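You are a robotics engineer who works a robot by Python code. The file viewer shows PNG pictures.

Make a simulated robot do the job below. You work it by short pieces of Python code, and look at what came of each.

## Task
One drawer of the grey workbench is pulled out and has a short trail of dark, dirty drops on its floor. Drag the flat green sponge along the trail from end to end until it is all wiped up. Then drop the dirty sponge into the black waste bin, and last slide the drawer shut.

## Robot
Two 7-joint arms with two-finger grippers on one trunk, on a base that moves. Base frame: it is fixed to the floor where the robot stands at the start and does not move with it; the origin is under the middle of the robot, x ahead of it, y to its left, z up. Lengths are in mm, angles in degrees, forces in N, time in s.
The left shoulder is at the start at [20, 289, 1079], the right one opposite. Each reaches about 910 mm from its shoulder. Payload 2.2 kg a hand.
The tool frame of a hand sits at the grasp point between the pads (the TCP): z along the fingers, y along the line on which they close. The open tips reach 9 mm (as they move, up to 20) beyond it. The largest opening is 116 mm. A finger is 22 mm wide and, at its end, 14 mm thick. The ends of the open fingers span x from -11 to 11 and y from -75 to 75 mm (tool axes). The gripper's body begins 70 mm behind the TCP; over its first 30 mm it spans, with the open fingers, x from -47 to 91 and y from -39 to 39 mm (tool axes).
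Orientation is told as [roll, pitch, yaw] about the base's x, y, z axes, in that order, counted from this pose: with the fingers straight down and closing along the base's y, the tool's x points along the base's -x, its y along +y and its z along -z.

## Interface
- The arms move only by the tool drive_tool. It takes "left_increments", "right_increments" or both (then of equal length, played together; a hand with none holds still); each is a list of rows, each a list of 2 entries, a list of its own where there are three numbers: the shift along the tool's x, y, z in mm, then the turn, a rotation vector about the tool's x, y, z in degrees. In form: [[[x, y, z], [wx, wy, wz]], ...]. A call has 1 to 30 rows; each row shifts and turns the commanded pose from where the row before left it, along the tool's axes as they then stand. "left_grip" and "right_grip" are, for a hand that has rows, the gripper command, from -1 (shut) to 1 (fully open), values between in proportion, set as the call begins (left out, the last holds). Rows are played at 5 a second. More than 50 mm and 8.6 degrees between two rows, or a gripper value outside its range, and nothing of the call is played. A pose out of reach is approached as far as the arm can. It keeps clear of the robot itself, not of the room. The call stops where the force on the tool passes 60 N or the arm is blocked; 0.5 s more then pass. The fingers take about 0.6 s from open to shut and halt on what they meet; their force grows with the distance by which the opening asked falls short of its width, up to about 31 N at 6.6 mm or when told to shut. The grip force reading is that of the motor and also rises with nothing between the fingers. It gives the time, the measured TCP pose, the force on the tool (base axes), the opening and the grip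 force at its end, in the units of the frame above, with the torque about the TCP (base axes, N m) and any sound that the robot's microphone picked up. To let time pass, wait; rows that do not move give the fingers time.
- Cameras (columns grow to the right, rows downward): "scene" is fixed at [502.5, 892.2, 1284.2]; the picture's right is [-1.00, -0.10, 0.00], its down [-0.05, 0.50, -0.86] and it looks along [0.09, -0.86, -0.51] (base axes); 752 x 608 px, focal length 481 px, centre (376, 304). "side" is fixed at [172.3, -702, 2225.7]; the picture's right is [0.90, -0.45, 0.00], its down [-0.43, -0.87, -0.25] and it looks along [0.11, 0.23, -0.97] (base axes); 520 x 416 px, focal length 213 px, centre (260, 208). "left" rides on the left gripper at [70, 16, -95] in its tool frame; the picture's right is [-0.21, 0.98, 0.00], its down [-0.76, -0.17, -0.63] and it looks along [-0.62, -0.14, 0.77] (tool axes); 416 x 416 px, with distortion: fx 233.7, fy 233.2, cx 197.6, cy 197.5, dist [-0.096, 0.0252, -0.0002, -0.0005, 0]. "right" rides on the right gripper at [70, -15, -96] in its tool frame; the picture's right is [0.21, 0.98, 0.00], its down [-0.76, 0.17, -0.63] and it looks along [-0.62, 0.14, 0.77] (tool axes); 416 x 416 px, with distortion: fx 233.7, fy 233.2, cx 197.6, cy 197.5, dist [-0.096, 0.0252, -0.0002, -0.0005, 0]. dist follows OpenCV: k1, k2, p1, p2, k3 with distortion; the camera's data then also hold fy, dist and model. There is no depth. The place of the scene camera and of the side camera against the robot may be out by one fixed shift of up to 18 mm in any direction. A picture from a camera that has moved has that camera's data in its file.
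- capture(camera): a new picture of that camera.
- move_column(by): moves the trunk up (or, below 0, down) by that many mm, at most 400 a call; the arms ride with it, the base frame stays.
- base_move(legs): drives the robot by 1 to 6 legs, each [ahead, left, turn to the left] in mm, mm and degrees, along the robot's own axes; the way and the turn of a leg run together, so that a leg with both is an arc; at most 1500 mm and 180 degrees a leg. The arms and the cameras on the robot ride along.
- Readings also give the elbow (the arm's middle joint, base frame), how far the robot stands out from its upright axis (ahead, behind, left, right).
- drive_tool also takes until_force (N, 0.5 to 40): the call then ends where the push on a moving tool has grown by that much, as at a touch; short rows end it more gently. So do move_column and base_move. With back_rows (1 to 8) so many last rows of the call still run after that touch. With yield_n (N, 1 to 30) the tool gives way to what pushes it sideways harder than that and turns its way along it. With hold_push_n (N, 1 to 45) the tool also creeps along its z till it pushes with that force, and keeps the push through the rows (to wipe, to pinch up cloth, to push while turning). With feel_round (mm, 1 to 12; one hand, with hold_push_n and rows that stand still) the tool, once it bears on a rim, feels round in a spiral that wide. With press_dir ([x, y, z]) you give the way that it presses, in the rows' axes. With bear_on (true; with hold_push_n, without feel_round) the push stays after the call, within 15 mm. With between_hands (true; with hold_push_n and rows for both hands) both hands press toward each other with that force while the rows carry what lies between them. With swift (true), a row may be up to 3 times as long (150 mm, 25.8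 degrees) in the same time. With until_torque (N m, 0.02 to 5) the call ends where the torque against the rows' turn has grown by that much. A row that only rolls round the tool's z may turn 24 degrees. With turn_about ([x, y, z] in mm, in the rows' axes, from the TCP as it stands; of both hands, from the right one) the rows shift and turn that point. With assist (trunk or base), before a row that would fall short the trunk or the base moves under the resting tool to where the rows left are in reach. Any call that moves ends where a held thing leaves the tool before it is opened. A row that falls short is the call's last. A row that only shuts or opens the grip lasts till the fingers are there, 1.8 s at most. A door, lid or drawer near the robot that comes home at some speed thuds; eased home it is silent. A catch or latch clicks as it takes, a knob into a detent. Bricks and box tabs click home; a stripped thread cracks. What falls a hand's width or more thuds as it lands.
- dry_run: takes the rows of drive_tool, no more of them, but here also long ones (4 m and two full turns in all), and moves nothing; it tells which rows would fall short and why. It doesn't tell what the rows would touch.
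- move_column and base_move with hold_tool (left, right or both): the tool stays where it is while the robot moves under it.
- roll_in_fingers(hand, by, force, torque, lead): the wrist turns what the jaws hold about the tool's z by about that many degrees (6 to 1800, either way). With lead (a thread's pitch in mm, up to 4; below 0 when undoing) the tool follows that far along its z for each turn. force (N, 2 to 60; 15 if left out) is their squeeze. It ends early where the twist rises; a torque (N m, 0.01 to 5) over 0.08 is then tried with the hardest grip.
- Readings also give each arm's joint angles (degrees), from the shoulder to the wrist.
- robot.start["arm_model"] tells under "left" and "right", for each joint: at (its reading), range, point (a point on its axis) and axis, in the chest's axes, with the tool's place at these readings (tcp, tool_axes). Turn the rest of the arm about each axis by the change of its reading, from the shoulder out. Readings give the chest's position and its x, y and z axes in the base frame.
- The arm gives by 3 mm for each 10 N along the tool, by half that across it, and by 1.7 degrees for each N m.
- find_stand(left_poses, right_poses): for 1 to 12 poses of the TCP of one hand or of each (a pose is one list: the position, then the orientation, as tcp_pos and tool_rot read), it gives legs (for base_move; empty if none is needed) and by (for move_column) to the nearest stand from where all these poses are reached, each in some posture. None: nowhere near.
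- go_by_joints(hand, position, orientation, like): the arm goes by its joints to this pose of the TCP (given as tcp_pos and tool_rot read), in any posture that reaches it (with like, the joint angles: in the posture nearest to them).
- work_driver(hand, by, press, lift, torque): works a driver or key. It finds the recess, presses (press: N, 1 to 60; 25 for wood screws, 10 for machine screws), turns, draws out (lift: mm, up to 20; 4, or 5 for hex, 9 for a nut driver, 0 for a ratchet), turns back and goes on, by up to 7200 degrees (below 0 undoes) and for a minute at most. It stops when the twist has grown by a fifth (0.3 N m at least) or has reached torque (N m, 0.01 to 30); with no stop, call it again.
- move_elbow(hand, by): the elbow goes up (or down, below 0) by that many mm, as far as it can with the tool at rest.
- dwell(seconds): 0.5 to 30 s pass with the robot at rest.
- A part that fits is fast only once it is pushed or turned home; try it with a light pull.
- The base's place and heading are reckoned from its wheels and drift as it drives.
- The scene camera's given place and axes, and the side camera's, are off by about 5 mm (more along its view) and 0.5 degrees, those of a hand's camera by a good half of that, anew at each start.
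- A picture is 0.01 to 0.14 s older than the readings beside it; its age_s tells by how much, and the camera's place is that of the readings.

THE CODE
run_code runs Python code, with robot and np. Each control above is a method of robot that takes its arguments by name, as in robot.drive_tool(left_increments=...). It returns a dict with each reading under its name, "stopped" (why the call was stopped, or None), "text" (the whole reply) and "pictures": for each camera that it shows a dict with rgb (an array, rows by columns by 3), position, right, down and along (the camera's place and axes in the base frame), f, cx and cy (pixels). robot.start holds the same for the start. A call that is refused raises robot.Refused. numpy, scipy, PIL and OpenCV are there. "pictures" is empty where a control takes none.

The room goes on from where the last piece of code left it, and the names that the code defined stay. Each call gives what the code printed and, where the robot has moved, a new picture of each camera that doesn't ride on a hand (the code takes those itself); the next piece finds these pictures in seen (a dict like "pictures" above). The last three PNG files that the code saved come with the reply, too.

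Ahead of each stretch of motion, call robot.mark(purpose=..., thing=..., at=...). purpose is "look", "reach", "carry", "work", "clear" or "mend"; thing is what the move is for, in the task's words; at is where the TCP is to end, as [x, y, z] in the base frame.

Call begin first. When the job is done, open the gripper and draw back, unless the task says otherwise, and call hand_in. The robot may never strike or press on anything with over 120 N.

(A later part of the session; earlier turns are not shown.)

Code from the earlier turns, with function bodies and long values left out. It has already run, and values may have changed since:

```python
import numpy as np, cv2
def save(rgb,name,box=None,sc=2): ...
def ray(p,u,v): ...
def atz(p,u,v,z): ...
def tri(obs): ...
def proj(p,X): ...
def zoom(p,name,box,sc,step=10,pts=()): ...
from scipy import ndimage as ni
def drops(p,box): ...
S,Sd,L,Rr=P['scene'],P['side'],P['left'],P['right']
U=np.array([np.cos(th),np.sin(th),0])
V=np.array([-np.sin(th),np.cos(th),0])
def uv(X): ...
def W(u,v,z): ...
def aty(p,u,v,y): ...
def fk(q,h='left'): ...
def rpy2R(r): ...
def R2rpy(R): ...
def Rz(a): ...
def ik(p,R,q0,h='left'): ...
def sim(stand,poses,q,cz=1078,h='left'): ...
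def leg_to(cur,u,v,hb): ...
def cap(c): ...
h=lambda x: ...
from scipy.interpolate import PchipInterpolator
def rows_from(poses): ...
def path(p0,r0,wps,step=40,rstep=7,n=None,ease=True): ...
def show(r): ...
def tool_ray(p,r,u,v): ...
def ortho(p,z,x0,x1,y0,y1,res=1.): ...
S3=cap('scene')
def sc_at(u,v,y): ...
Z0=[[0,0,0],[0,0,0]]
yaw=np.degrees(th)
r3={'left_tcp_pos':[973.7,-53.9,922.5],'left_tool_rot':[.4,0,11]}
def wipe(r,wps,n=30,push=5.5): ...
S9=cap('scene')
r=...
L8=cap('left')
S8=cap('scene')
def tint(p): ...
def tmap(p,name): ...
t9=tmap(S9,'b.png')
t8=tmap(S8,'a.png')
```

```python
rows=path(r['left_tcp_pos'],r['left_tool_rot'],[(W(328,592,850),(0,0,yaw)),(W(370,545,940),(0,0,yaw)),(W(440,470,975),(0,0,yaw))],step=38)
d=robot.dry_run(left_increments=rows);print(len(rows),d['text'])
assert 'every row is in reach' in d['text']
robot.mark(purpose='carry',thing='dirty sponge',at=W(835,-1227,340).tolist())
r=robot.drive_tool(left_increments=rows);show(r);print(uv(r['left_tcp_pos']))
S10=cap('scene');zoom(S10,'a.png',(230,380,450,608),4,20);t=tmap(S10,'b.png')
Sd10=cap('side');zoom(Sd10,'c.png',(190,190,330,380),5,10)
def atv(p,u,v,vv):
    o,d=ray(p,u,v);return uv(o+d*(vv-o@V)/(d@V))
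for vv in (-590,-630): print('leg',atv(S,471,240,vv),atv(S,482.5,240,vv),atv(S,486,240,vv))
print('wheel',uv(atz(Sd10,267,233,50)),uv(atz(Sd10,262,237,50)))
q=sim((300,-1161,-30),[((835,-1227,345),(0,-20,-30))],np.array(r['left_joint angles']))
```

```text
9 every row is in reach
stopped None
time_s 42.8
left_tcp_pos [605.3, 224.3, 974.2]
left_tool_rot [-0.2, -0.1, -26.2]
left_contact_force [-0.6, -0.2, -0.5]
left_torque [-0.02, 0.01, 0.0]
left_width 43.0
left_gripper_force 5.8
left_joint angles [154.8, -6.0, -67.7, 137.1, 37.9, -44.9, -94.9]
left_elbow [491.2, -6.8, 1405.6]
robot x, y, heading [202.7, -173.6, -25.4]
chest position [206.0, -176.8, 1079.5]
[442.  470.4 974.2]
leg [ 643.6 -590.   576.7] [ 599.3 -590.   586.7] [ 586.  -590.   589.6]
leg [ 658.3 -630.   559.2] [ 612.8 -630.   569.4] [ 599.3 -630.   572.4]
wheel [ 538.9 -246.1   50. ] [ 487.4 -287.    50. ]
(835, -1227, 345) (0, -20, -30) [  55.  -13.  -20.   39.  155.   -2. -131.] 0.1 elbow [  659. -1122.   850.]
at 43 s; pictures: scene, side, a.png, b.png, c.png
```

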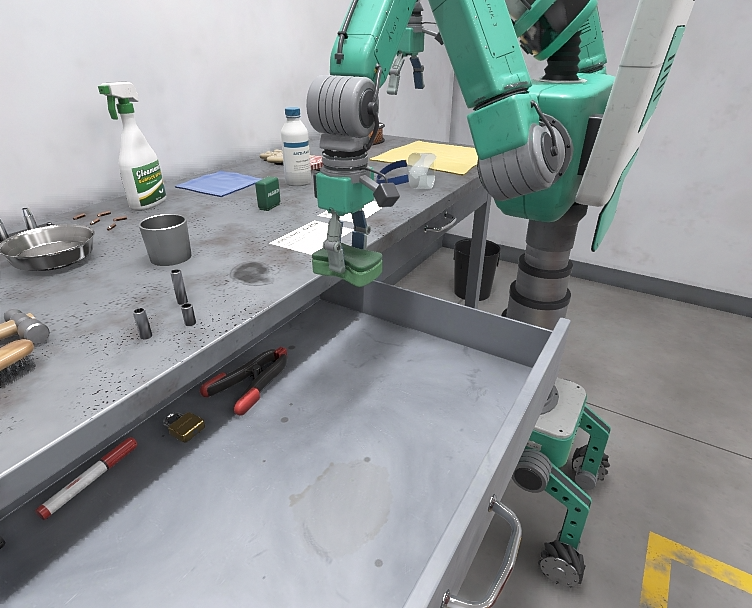

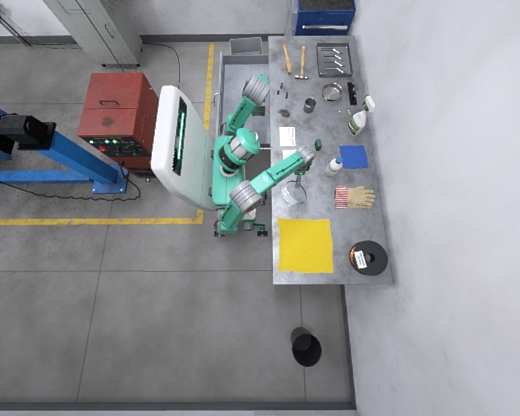

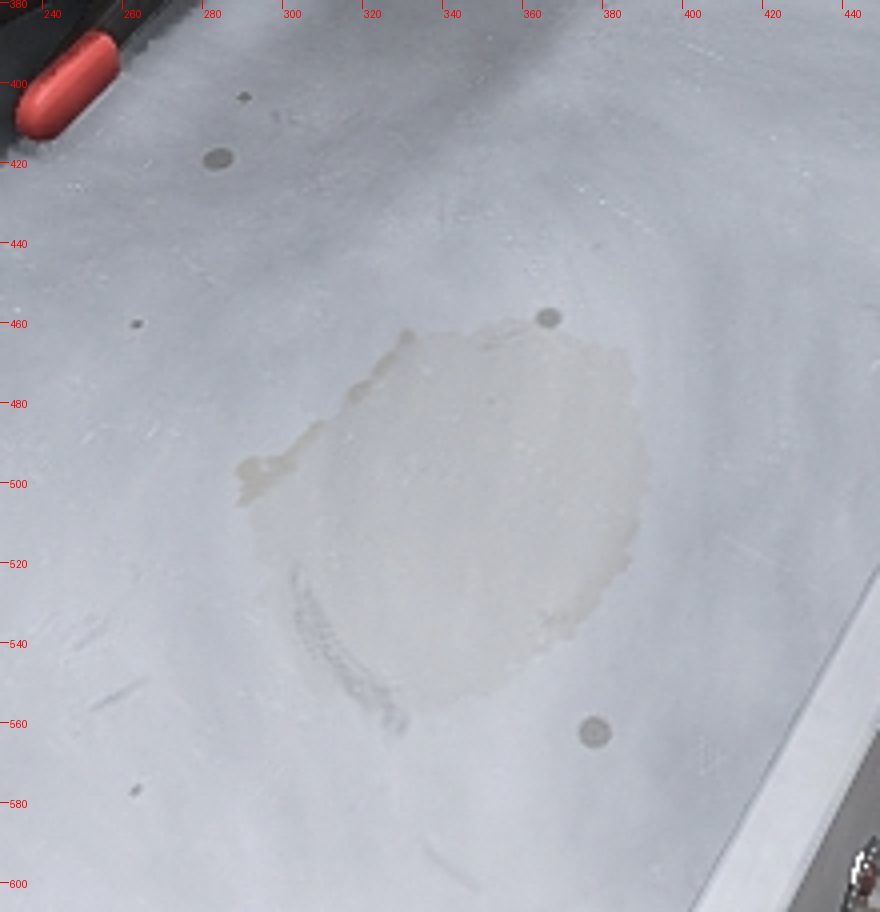

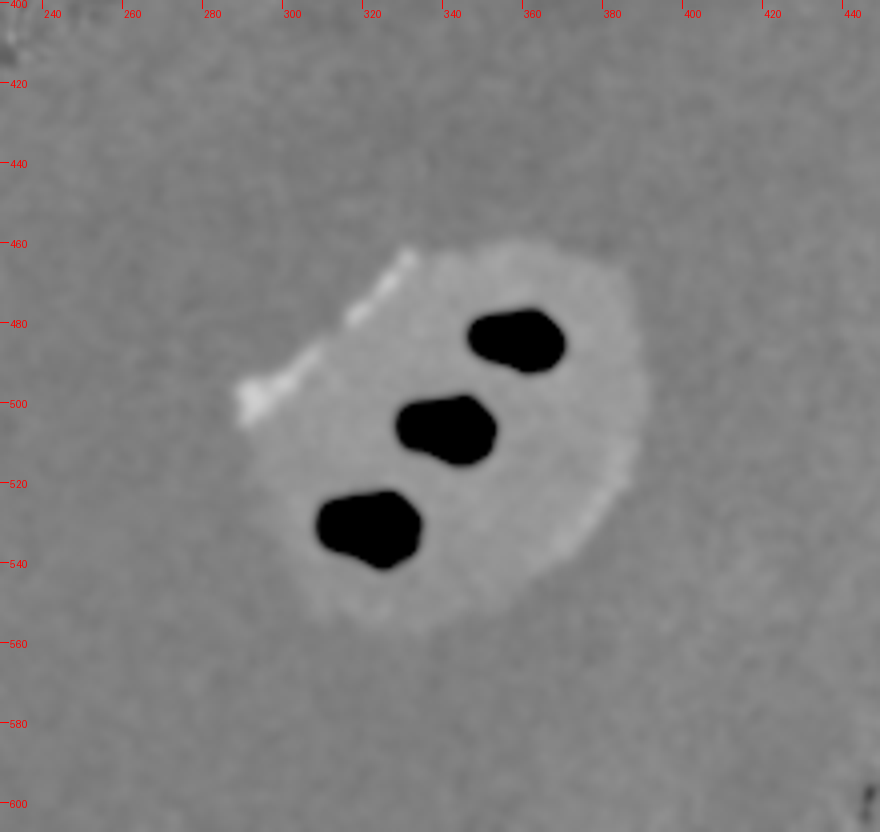

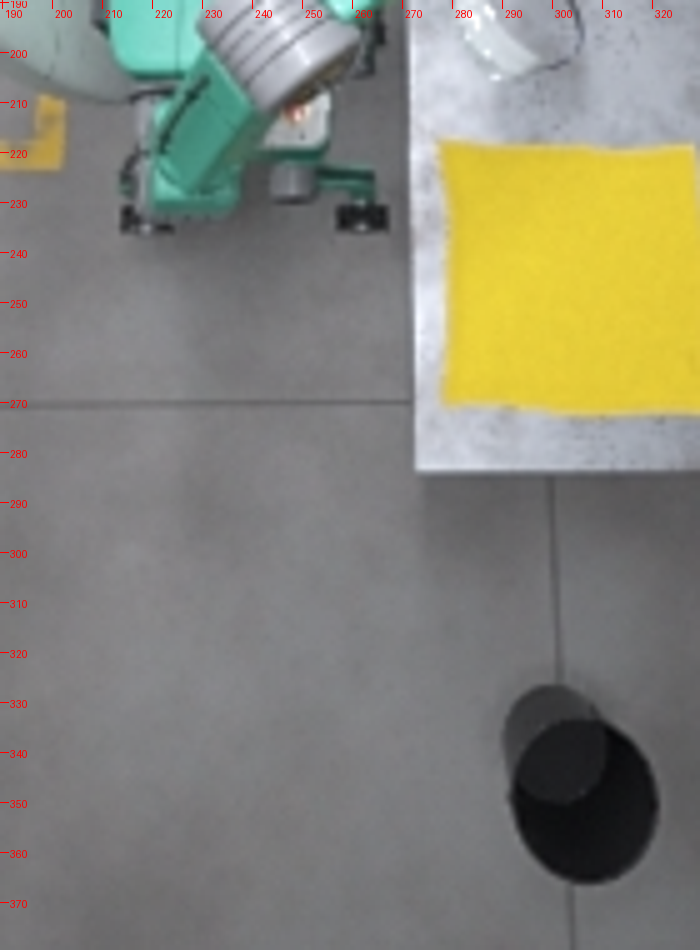

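```python
for tl,z in [(0,370),(-8,355)]: sim((335,-1165,-30),[((820,-1100,800),(0,0,-30)),((835,-1227,z),(0,tl,-30))],np.array(r['left_joint angles']))
l1,c=leg_to(r['robot x, y, heading'],215,-980,0);l2,c=leg_to(c,335,-1165,-30);print(l1,l2)
robot.mark(purpose='carry',thing='dirty sponge',at=W(835,-1227,355).tolist())
r=robot.base_move(legs=[l1,l2]);show(r);print(uv([*r['robot x, y, heading'][:2],0]),uv(r['left_tcp_pos']))
L11=cap('left');R11=cap('right');S11=cap('scene');Sd11=cap('side')
zoom(L11,'l.png',(0,0,416,320),2.5,20);zoom(R11,'r.png',(0,0,416,320),2.5,20);zoom(S11,'a.png',(230,380,450,608),4,20)
```

```text
(820, -1100, 800) (0, 0, -30) [134. -23. -17. 125.  70. -30. -63.] 0.0 elbow [  655. -1173.  1293.]
(835, -1227, 370) (0, 0, -30) [ 56. -21. -40.  41.  58. -27. -16.] 0.1 elbow [  677. -1159.   868.]
(820, -1100, 800) (0, 0, -30) [134. -23. -17. 125.  70. -30. -63.] 0.0 elbow [  655. -1173.  1293.]
(835, -1227, 355) (0, -8, -30) [ 54. -23. -42.  44.  76. -17. -31.] 0.2 elbow [  664. -1163.   861.]
[-52.18798328335025, -914.4308145881827, -1.0500000000000007] [165.678720741665, -149.33806754561985, -30.000000000000004]
stopped None
time_s 49.8
left_tcp_pos [326.9, -1067.6, 974.5]
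left_tool_rot [-0.2, -0.1, -57.9]
left_contact_force [0.9, -0.6, -0.3]
left_torque [-0.01, -0.01, 0.02]
left_width 43.0
left_gripper_force 6.0
left_joint angles [154.8, -6.0, -67.7, 136.9, 37.8, -45.2, -94.8]
left_elbow [108.6, -1202.4, 1406.4]
robot x, y, heading [-227.9, -1197.7, -57.4]
chest position [-224.1, -1199.4, 1078.4]
[  329.4 -1173.8     0. ] [ 768.2 -810.2  974.5]
at 50 s; pictures: scene, side, l.png, r.png, a.png
```

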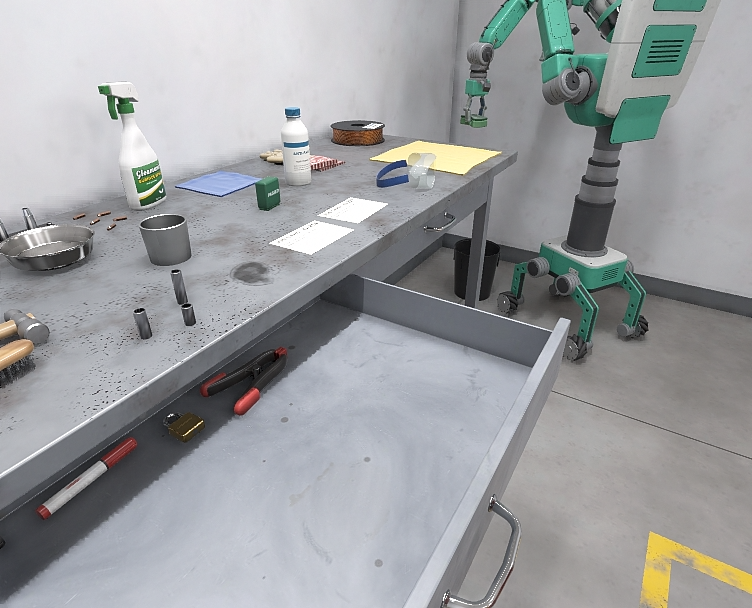

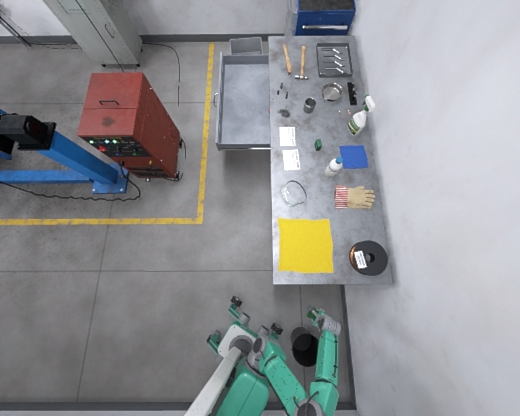

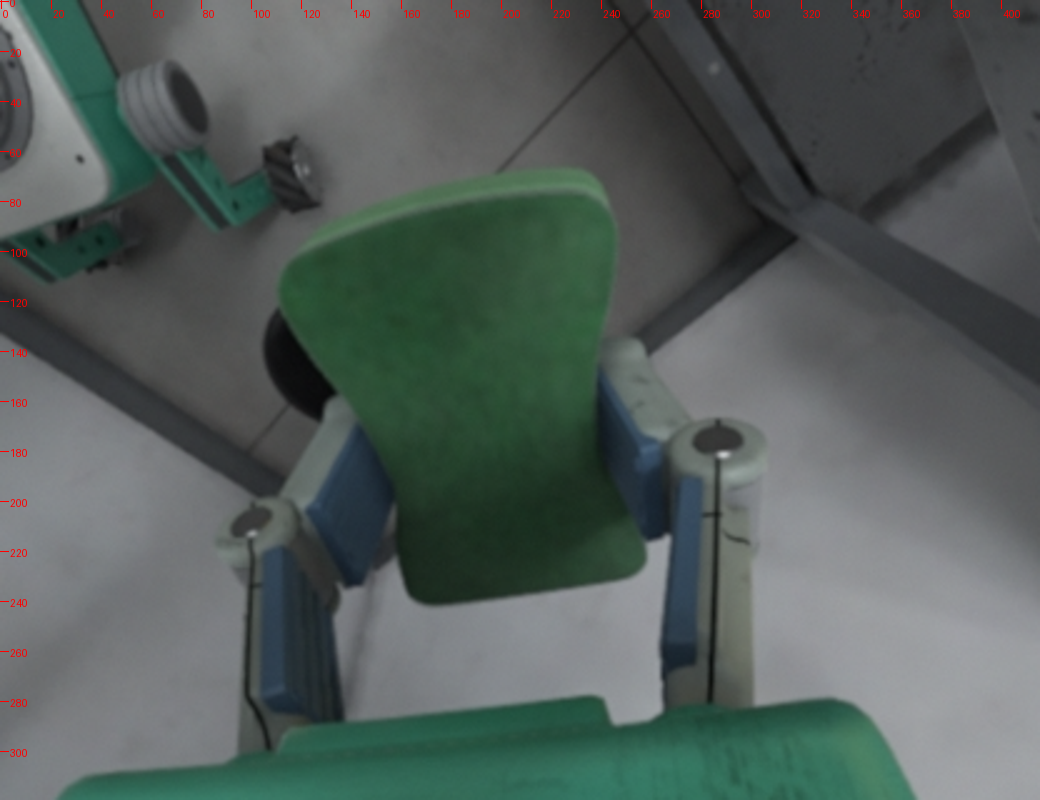

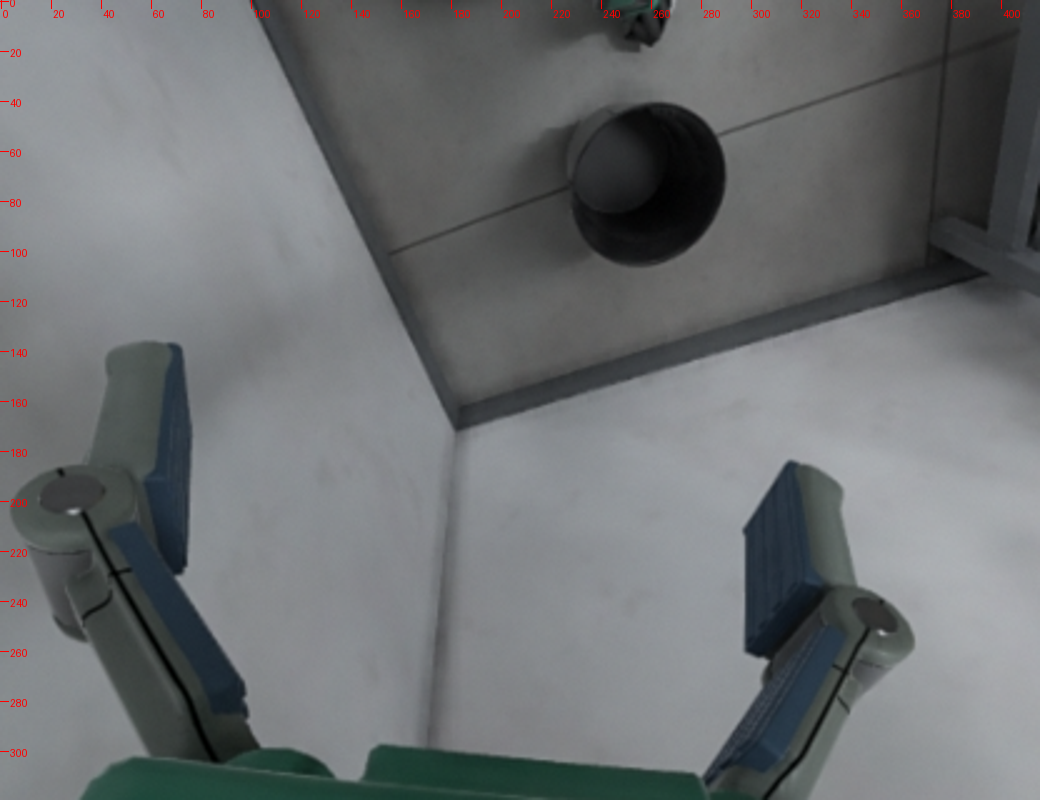

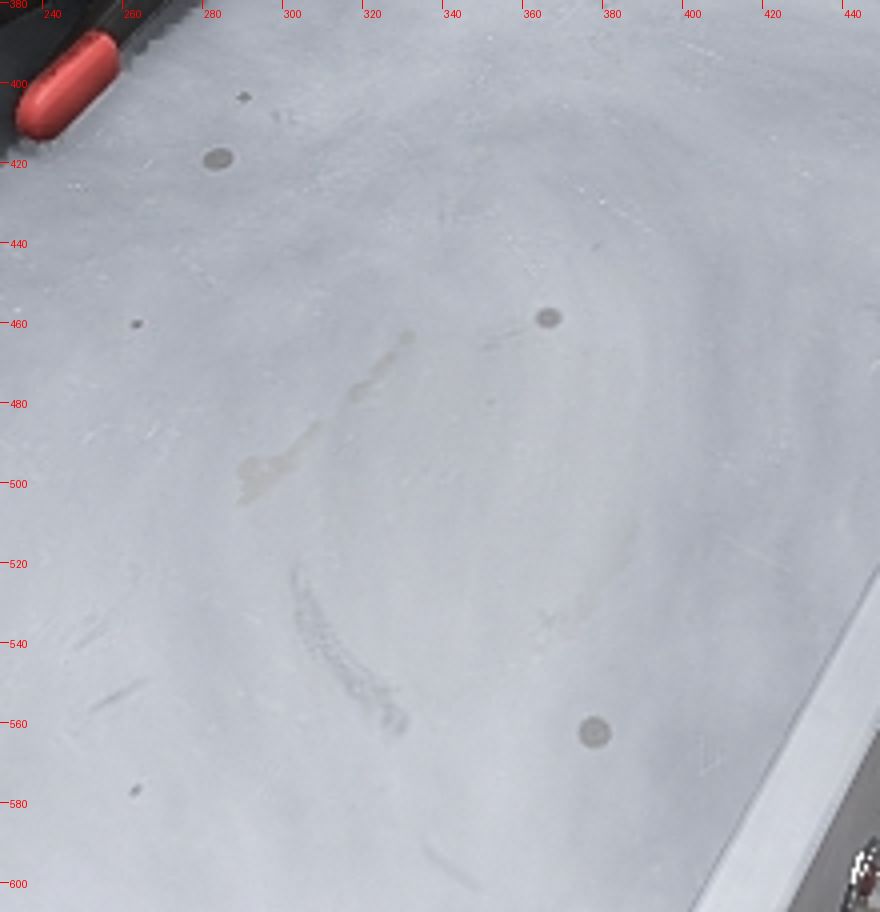

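```python
def circ(P_):
    A=np.c_[2*P_[:,:2],np.ones(len(P_))];x=np.linalg.lstsq(A,(P_[:,:2]**2).sum(1),rcond=None)[0];return x[:2].round(),np.sqrt(x[2]+x[0]**2+x[1]**2).round()
for z in (250,270,290):
    print(z,circ(np.array([uv(atz(R11,u,v,z)) for u,v in [(228,78),(262,41),(289.5,69),(255,106),(281,49),(237,52),(280,94)]])),[uv(atz(L11,u,v,z))[:2] for u,v in [(105,140),(110,124),(125,167)]])
y2=r['left_tool_rot'][2]
rows=path(r['left_tcp_pos'],r['left_tool_rot'],[(W(835,-980,790),(0,0,y2)),(W(840,-1190,500),(0,-2,y2)),(W(835,-1227,360),(0,-5,y2))],step=42)
print(len(rows),robot.dry_run(left_increments=rows)['text'])
```

```text
250 (array([  845., -1210.]), np.float64(120.0)) [array([  744.7, -1289.6]), array([  722.4, -1220.8]), array([  871.5, -1334.9])]
270 (array([  839., -1213.]), np.float64(118.0)) [array([  744. , -1276.7]), array([  722.2, -1209.6]), array([  867.6, -1320.9])]
290 (array([  834., -1217.]), np.float64(116.0)) [array([  743.2, -1263.8]), array([  721.9, -1198.4]), array([  863.8, -1306.9])]
19 every row is in reach
at 50 s; pictures: scene, side
```

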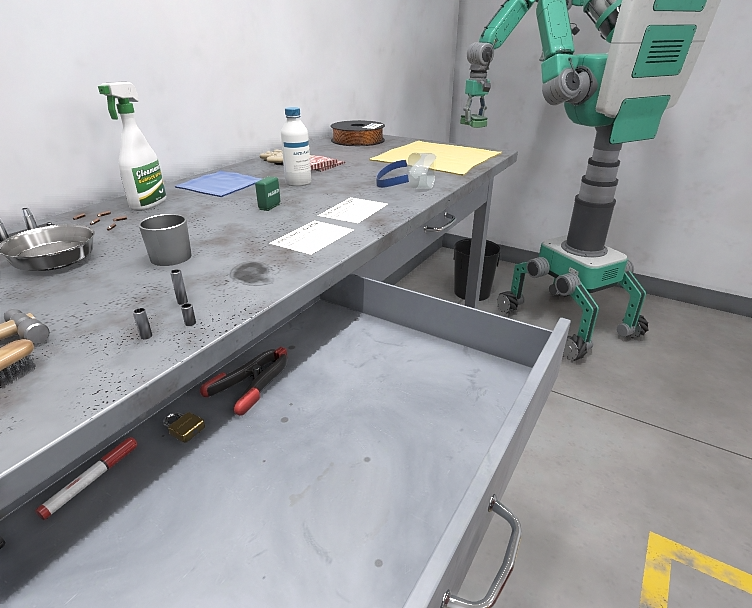

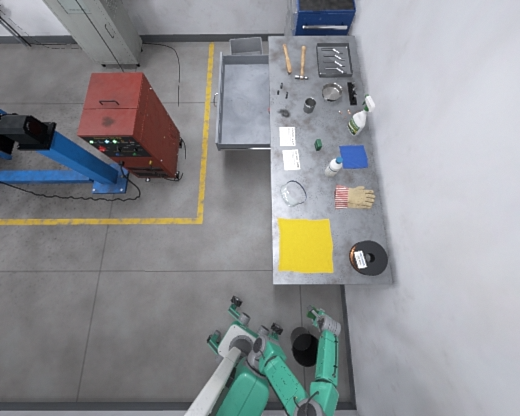

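```python
rows=path(r['left_tcp_pos'],r['left_tool_rot'],[(W(835,-980,790),(0,0,y2)),(W(840,-1180,490),(0,-2,y2)),(W(836,-1214,345),(0,-5,y2))],step=42)
d=robot.dry_run(left_increments=rows);print(len(rows),d['text'])
assert 'every row is in reach' in d['text']
robot.mark(purpose='carry',thing='dirty sponge',at=W(836,-1214,345).tolist())
r=robot.drive_tool(left_increments=rows);show(r);print(uv(r['left_tcp_pos']))
L12=cap('left');S12=cap('scene')
zoom(L12,'l.png',(0,0,416,320),2.5,20);zoom(S12,'b.png',(420,180,540,320),6,20);zoom(S12,'a.png',(230,380,450,608),4,20)
```

```text
19 every row is in reach
stopped None
time_s 54.7
left_tcp_pos [207.6, -1460.9, 346.8]
left_tool_rot [-0.2, -5.0, -57.8]
left_contact_force [-0.1, 0.0, -0.2]
left_torque [-0.02, -0.02, 0.0]
left_width 43.0
left_gripper_force 6.5
left_joint angles [56.8, 4.9, 29.8, 43.9, 102.8, 20.5, -127.3]
left_elbow [196.8, -1290.5, 856.4]
robot x, y, heading [-227.7, -1197.5, -57.4]
chest position [-224.8, -1200.3, 1079.2]
[  836.6 -1215.5   346.8]
at 55 s; pictures: scene, side, l.png, b.png, a.png
```

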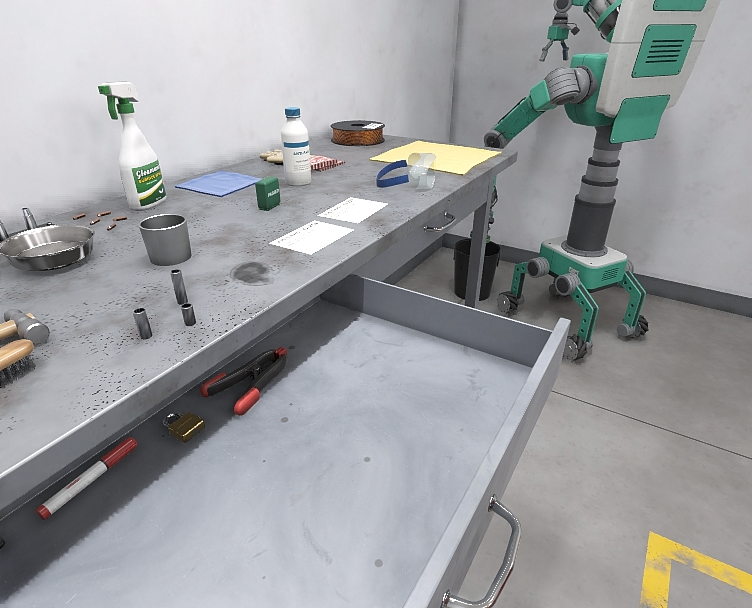

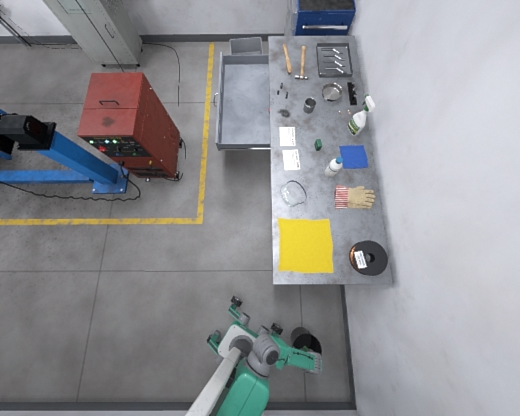

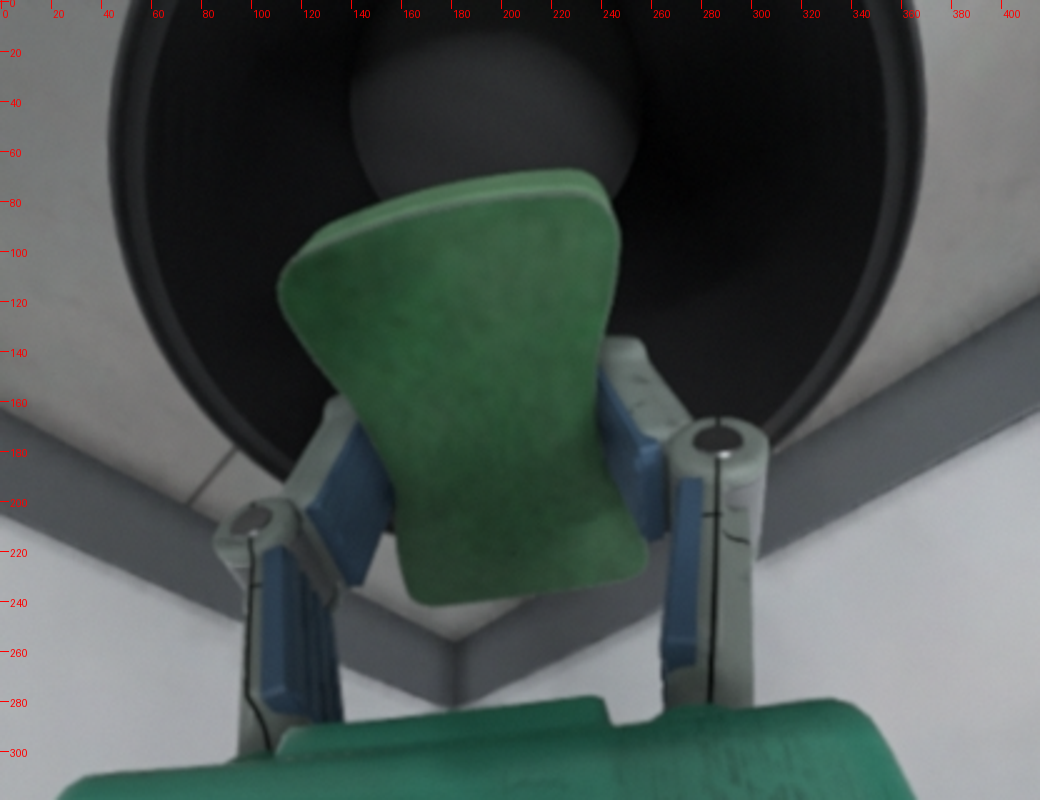

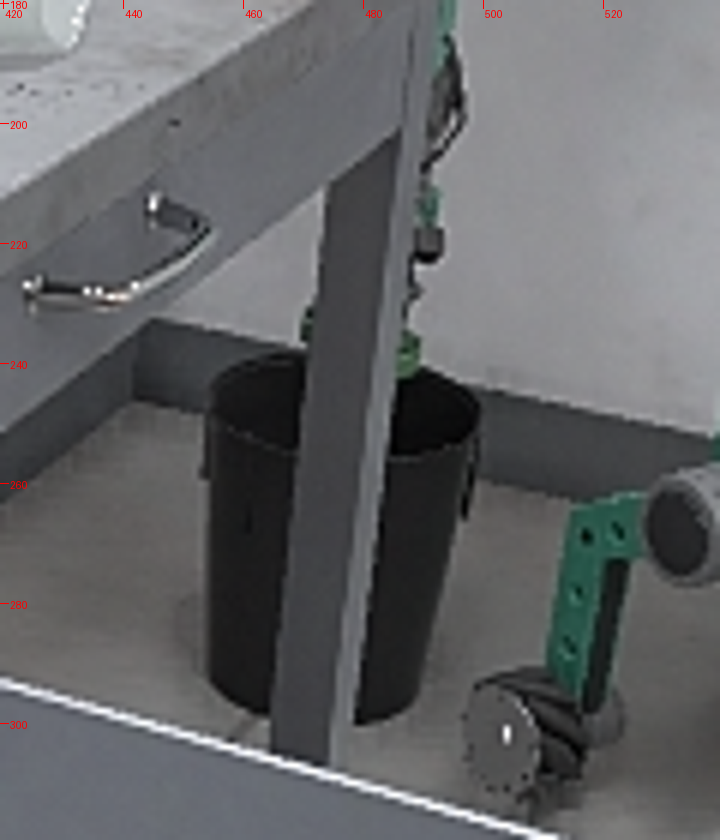

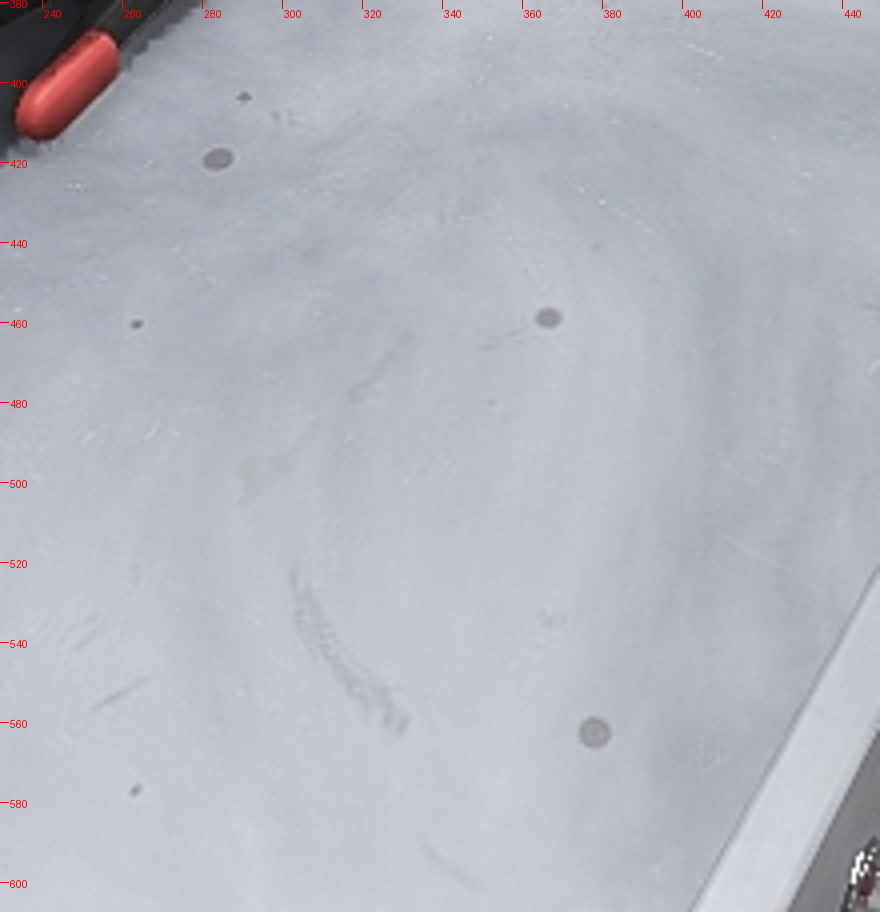

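```python
robot.mark(purpose='clear',thing='dirty sponge',at=r['left_tcp_pos'])
r=robot.drive_tool(left_increments=[Z0],left_grip=0.6);print(r['text'])
L13=cap('left');zoom(L13,'l.png',(0,0,416,320),2.5,20)
S13=cap('scene');zoom(S13,'a.png',(330,130,530,320),5,20)
```

```text
time_s: 55.9
left_tcp_pos: [207.9, -1461.0, 347.1]
left_tool_rot: [-0.3, -5.0, -57.8]
left_contact_force: [-0.1, -0.2, -0.1]
left_mean force: [-0.23, -0.09, 0.06]
left_torque: [-0.01, 0.0, -0.02]
left_width: 91.3
left_gripper_force: 0.0
left_joint angles: [56.7, 5.2, 30.5, 43.8, 103.2, 20.7, -128.4]
left_elbow: [196.3, -1292.3, 859.3]
right_tcp_pos: [-30.1, -1547.7, 1143.1]
right_tool_rot: [-0.2, 0.1, -57.2]
right_contact_force: [-0.1, -0.3, -0.1]
right_mean force: [-0.32, -0.18, 0.13]
right_torque: [0.01, -0.03, -0.02]
right_width: 114.5
right_gripper_force: 0.1
right_joint angles: [164.1, -5.0, 38.8, 91.5, -6.5, -73.0, 40.6]
right_elbow: [-350.5, -1444.9, 1419.7]
left joints allow a turn about the tool's z of: [40.0, -330.0]
trunk travel left (down, up): [-224.0, 266.0]
robot x, y, heading: [-227.6, -1197.6, -57.4]
stands out: [499.0, 310.0, 383.0, 350.0]
chest position: [-224.8, -1200.3, 1079.2]
chest axes: [[0.5423, -0.8402, -0.0036], [0.8402, 0.5423, -0.0011], [0.0029, -0.0025, 1.0]]
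heard: thud
at 56 s; pictures: scene, side, l.png, a.png
```

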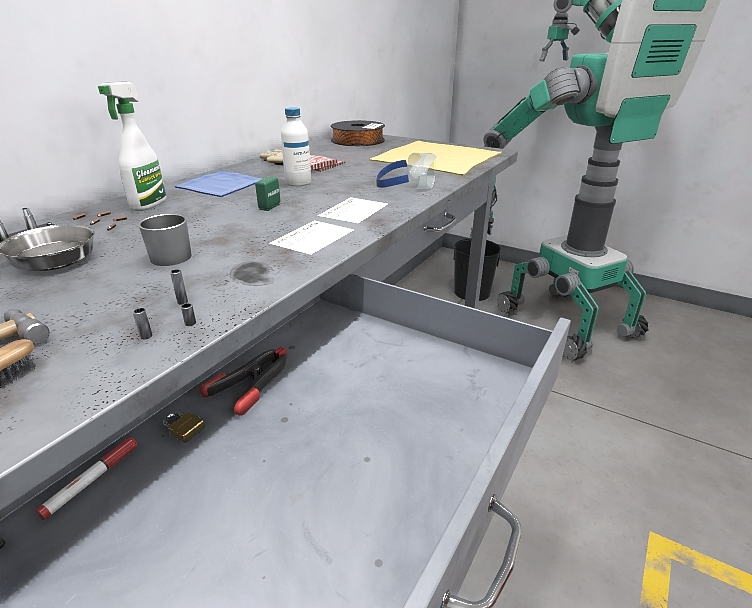

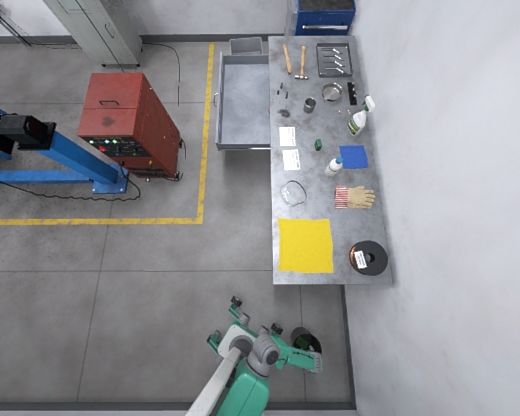

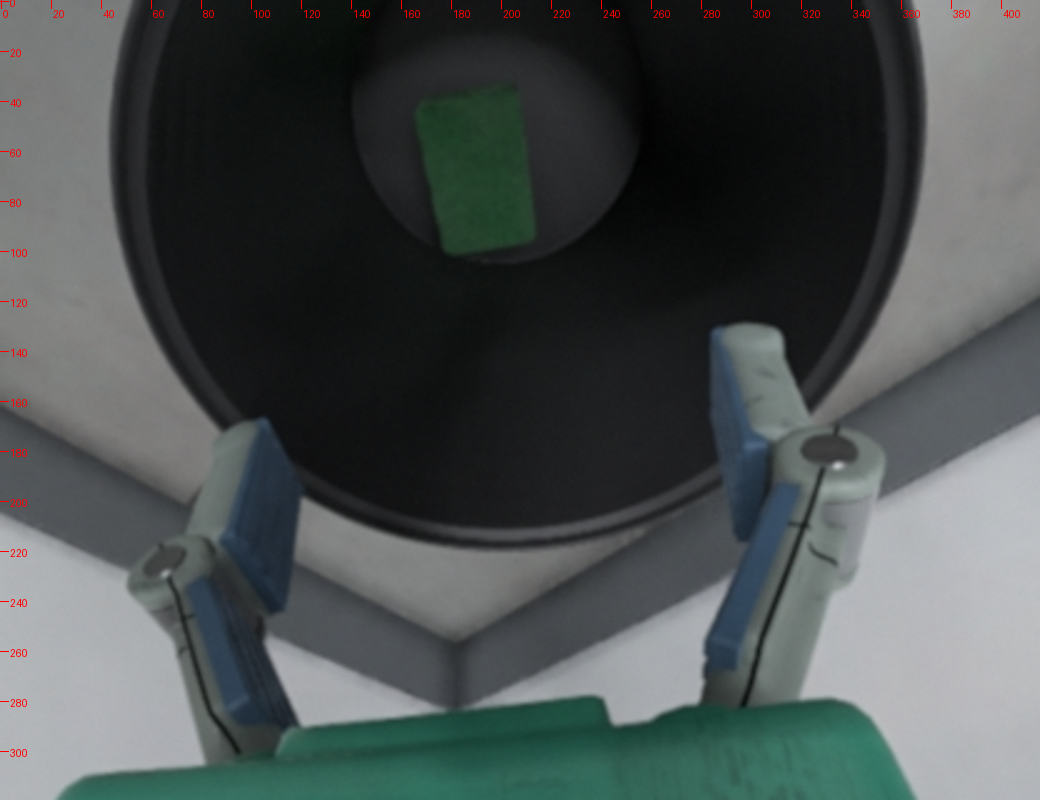

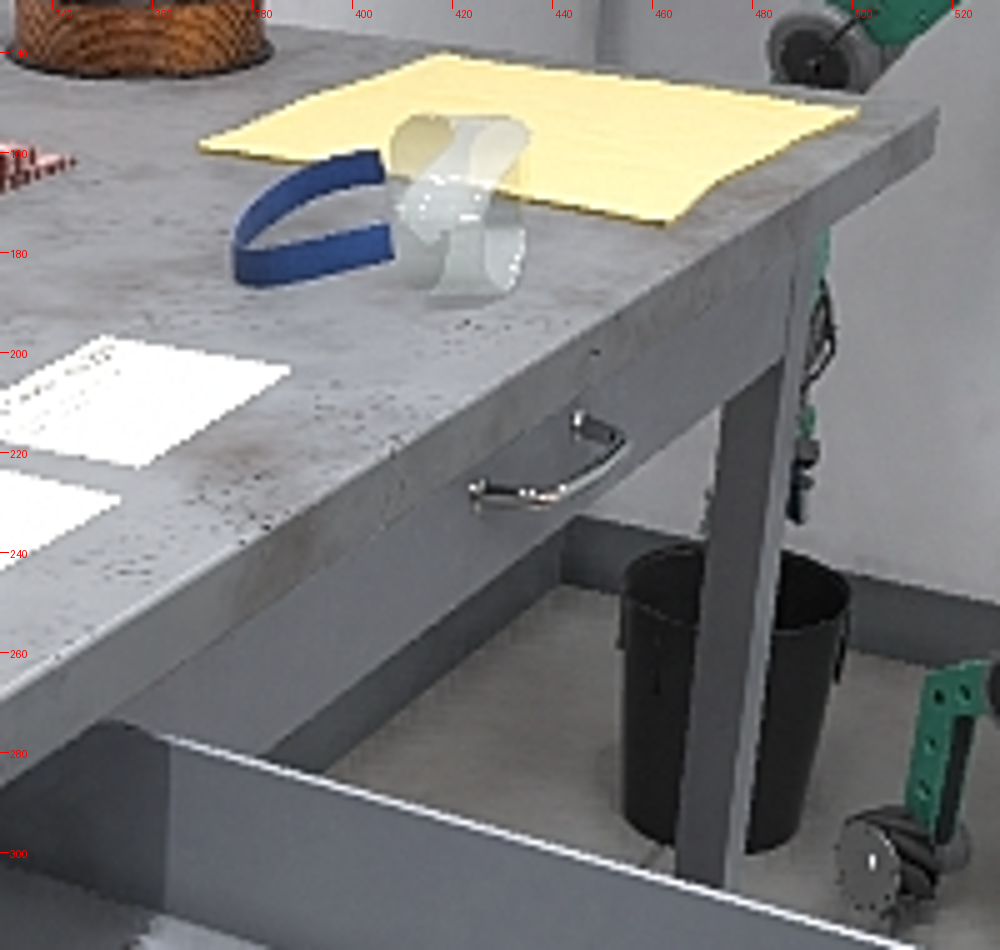

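```python
for z in (795,802,810): print('closed handle',uv(atz(S13,424.5,228,z)),uv(atz(S13,445,214,z)),'open handle',uv(atz(S13,492,502,z)),uv(atz(S13,446,598,z)))
def atu(p,u,v,uu):
    o,d=ray(p,u,v);return uv(o+d*(uu-o@U)/(d@U))
print('top underside',atu(S13,380,254,535),'front bottom',atu(S13,400,269.5,570),atu(S13,557,377,138))
def rob(r,x,y,z):
    c=r['robot x, y, heading'];return np.array([c[0],c[1],0])+Rz(c[2])@np.array([x,y,z],float)
hd=r['robot x, y, heading'][2]
rows=path(r['left_tcp_pos'],r['left_tool_rot'],[(rob(r,470,270,520),(0,-35,hd)),(rob(r,440,460,780),(0,-65,hd+3)),(rob(r,341,630,1010),(0,-75,hd+5))],step=42)
print(len(rows),robot.dry_run(left_increments=rows)['text'])
q=sim((0,0,0),[((470,270,520),(0,-35,0)),((440,460,780),(0,-65,3)),((341,630,1010),(0,-75,5))],np.array(r['left_joint angles']))
q=sim((-50,-119,20),[((55,585,785),(0,-77,25)),((300,585,785),(0,-77,25)),((565,585,785),(0,-77,25))],q)
```

```text
closed handle [ 602.  -103.5  795. ] [ 601.9 -235.3  795. ] open handle [134. 635. 795.] [133.3 764.1 795. ]
closed handle [594.2 -87.4 802. ] [ 594.1 -217.3  802. ] open handle [132.8 640.6 802. ] [132.2 767.8 802. ]
closed handle [585.2 -69.  810. ] [ 585.1 -196.7  810. ] open handle [131.5 646.9 810. ] [130.9 772.  810. ]
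top underside [535.  238.1 864.9] front bottom [570.   86.6 756.2] [138.  275.5 734.3]
20 every row is in reach
(470, 270, 520) (0, -35, 0) [ 70.  35.  47.  96.   8.  49. -60.] 0.2 elbow [304. 475. 954.]
(440, 460, 780) (0, -65, 3) [ 91.  87.  46. 130. -24.  48. -69.] 0.0 elbow [  58.  650. 1059.]
(341, 630, 1010) (0, -75, 5) [ 72. 130.  94. 131.   5.   5. -90.] 0.0 elbow [-184.  585. 1149.]
(55, 585, 785) (0, -77, 25) [ 122.  136.   38.  116.  -19.   -0. -105.] 0.0 elbow [-410.  338.  925.]
(300, 585, 785) (0, -77, 25) [ 170.  128.   -0.  105.   -2.   20. -125.] 25.1 elbow [-238.  425.  855.]
(565, 585, 785) (0, -77, 25) [ 170.  134.   -0.  108.   -2.   17. -131.] 281.6 elbow [-234.  400.  826.]
at 56 s; pictures: scene, side
```

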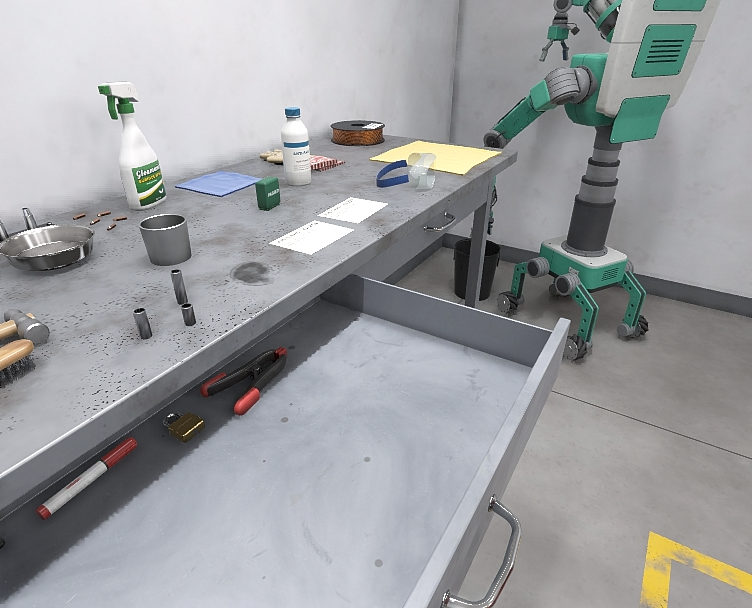

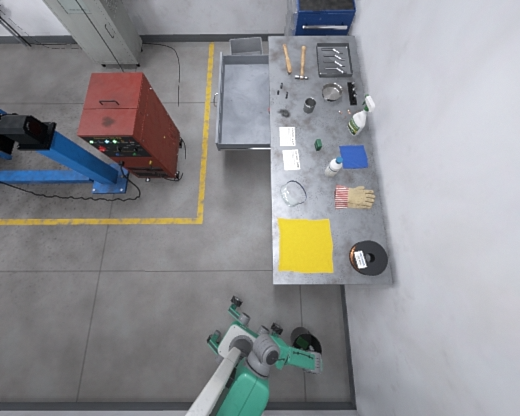

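```python
def variant(st,tilt,yw,trav,u0=30,u1=535,vv=703,z=806,mid=None):
    f=lambda u,v,z:Rz(st[2]).T@np.array([u-st[0],v-st[1],z],float)
    w=(mid or [])+[trav,(f(u0,vv,z),(0,-90+tilt,yw-st[2])),(f((u0+u1)/2,vv,z),(0,-90+tilt,yw-st[2])),(f(u1,vv,z),(0,-90+tilt,yw-st[2]))]
    w=[(np.round(p),o) for p,o in w]
    poses=[(np.array(r['left_tcp_pos']),rpy2R(r['left_tool_rot']))]+[(rob(r,*p),rpy2R((o[0],o[1],o[2]+hd))) for p,o in w]
    print('==',st,tilt,yw,robot.dry_run(left_increments=rows_from(poses))['text'])
    sim((0,0,0),w,np.array(r['left_joint angles']))
variant((-50,0,25),25,20,((420,580,1030),(0,-50,-3)),mid=[((500,330,700),(0,-20,0))])
variant((0,0,35),25,20,((470,520,1030),(0,-50,-10)),mid=[((520,320,700),(0,-20,0))])
variant((0,30,35),28,15,((470,480,1030),(0,-40,-12)),mid=[((520,300,700),(0,-15,0))])
```

```text
== (-50, 0, 25) 25 20 every row is in reach
[500 330 700] (0, -20, 0) [112.  35.  23. 110.  57.  30. -87.] 0.1 elbow [ 311.  484. 1171.]
[ 420  580 1030] (0, -50, -3) [170.  19. -47. 122. -96.  34.  54.] 1.5 elbow [  95.  426. 1408.]
[370. 603. 806.] (0, -65, -5) [155.  59. -48. 118. -73.  54.  -3.] 0.0 elbow [ 106.  612. 1222.]
[598. 497. 806.] (0, -65, -5) [122.  46.   2. 102. -40.  39. -13.] 0.0 elbow [ 247.  550. 1187.]
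[827. 390. 806.] (0, -65, -5) [ 95.  22.  25.  50. -37.  14.   2.] 0.0 elbow [ 361.  410. 1084.]
== (0, 0, 35) 25 20 every row is in reach
[520 320 700] (0, -20, 0) [112.  30.  22. 106.  61.  27. -88.] 0.1 elbow [ 324.  461. 1175.]
[ 470  520 1030] (0, -50, -10) [ 170.   22.  -34.  120.   80.  -26. -124.] 0.3 elbow [  99.  441. 1401.]
[428. 559. 806.] (0, -65, -15) [ 127.   40.  -35.  114.  112.  -71. -172.] 0.1 elbow [ 246.  533. 1223.]
[635. 414. 806.] (0, -65, -15) [ 117.   21.   -9.   98.  136.  -51. -168.] 0.0 elbow [ 333.  420. 1206.]
[841. 269. 806.] (0, -65, -15) [  96.    6.    7.   46.  128.  -18. -146.] 0.1 elbow [ 381.  320. 1084.]
== (0, 30, 35) 28 15 every row is in reach
[520 300 700] (0, -15, 0) [114.  22.  18. 103.  80.  22. -98.] 0.1 elbow [ 340.  414. 1192.]
[ 470  480 1030] (0, -40, -12) [ 170.   34.  -14.  120.  128.    9. -172.] 46.0 elbow [  98.  497. 1368.]
[411. 534. 806.] (0, -62, -20) [ 125.   34.  -38.  117.  110.  -74. -172.] 0.1 elbow [ 268.  508. 1228.]
[617. 389. 806.] (0, -62, -20) [ 118.   16.  -12.  102.  132.  -53. -164.] 0.0 elbow [ 338.  393. 1218.]
[824. 244. 806.] (0, -62, -20) [  99.    3.    2.   51.  121.  -22. -136.] 0.1 elbow [ 381.  304. 1105.]
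at 56 s; pictures: scene, side
```

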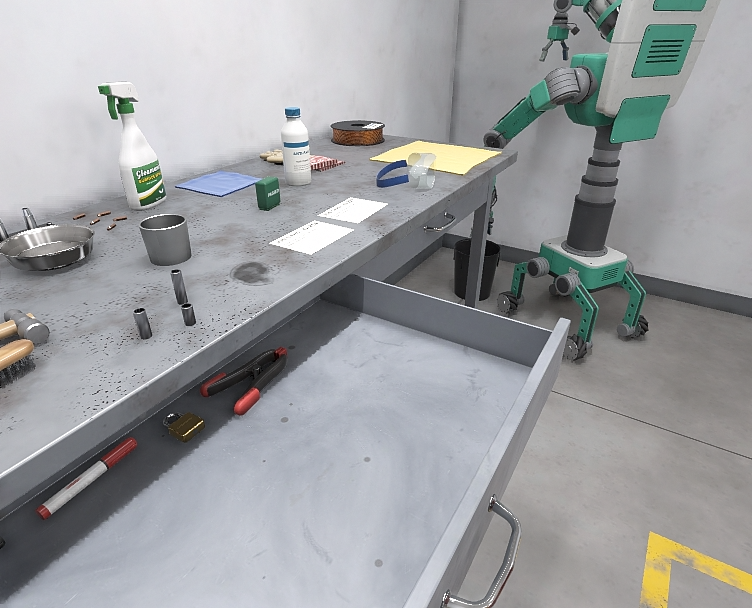

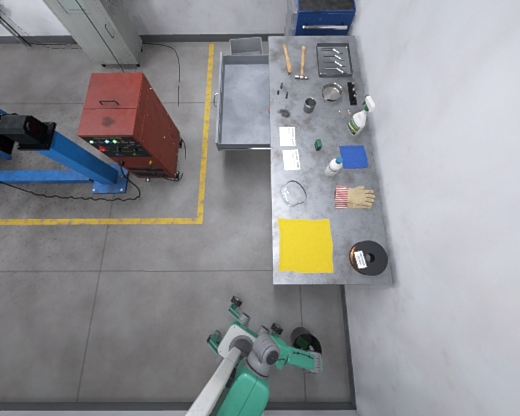

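```python
variant((-45,0,28),22,18,((410,570,1020),(0,-68,-10)),mid=[((520,250,560),(0,-38,-2)),((520,400,830),(0,-62,-6))])
variant((-45,0,28),22,18,((470,520,1020),(0,-68,-10)),mid=[((540,240,560),(0,-38,-2)),((570,360,830),(0,-62,-6))])
```

```text
== (-45, 0, 28) 22 18 every row is in reach
[520 250 560] (0, -38, -2) [ 76.  32.  46.  95.  11.  47. -63.] 0.2 elbow [323. 462. 981.]
[520 400 830] (0, -62, -6) [107.  75.  43. 125.  -4.  41. -79.] 0.0 elbow [ 134.  633. 1091.]
[ 410  570 1020] (0, -68, -10) [  64.  118.  109.  127.   89.   12. -172.] 9.0 elbow [-111.  622. 1152.]
[396. 586. 806.] (0, -68, -10) [  96.  111.   52.  115.   65.   -6. -172.] 0.1 elbow [ -88.  636. 1049.]
[619. 467. 806.] (0, -68, -10) [ 170.  122.   -0.  111.   39.   21. -161.] 86.0 elbow [ 15. 597. 885.]
[842. 348. 806.] (0, -68, -10) [ 170.  142.   -0.  114.   27.   20. -168.] 325.3 elbow [ -1. 512. 792.]
== (-45, 0, 28) 22 18 every row is in reach
[540 240 560] (0, -38, -2) [ 77.  29.  46.  92.  14.  45. -63.] 0.2 elbow [333. 444. 984.]
[570 360 830] (0, -62, -6) [105.  62.  44. 119.  -1.  44. -72.] 0.0 elbow [ 206.  599. 1109.]
[ 470  520 1020] (0, -68, -10) [ 127.  107.   63.  126.   69.   37. -161.] 0.1 elbow [ -36.  644. 1022.]
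[396. 586. 806.] (0, -68, -10) [  96.  111.   52.  115.   64.   -6. -172.] 0.1 elbow [ -88.  636. 1049.]
[619. 467. 806.] (0, -68, -10) [ 170.  122.   -0.  111.   39.   21. -161.] 86.0 elbow [ 15. 597. 885.]
[842. 348. 806.] (0, -68, -10) [ 170.  142.   -0.  114.   27.   20. -168.] 325.3 elbow [ -1. 512. 792.]
at 56 s; pictures: scene, side
```

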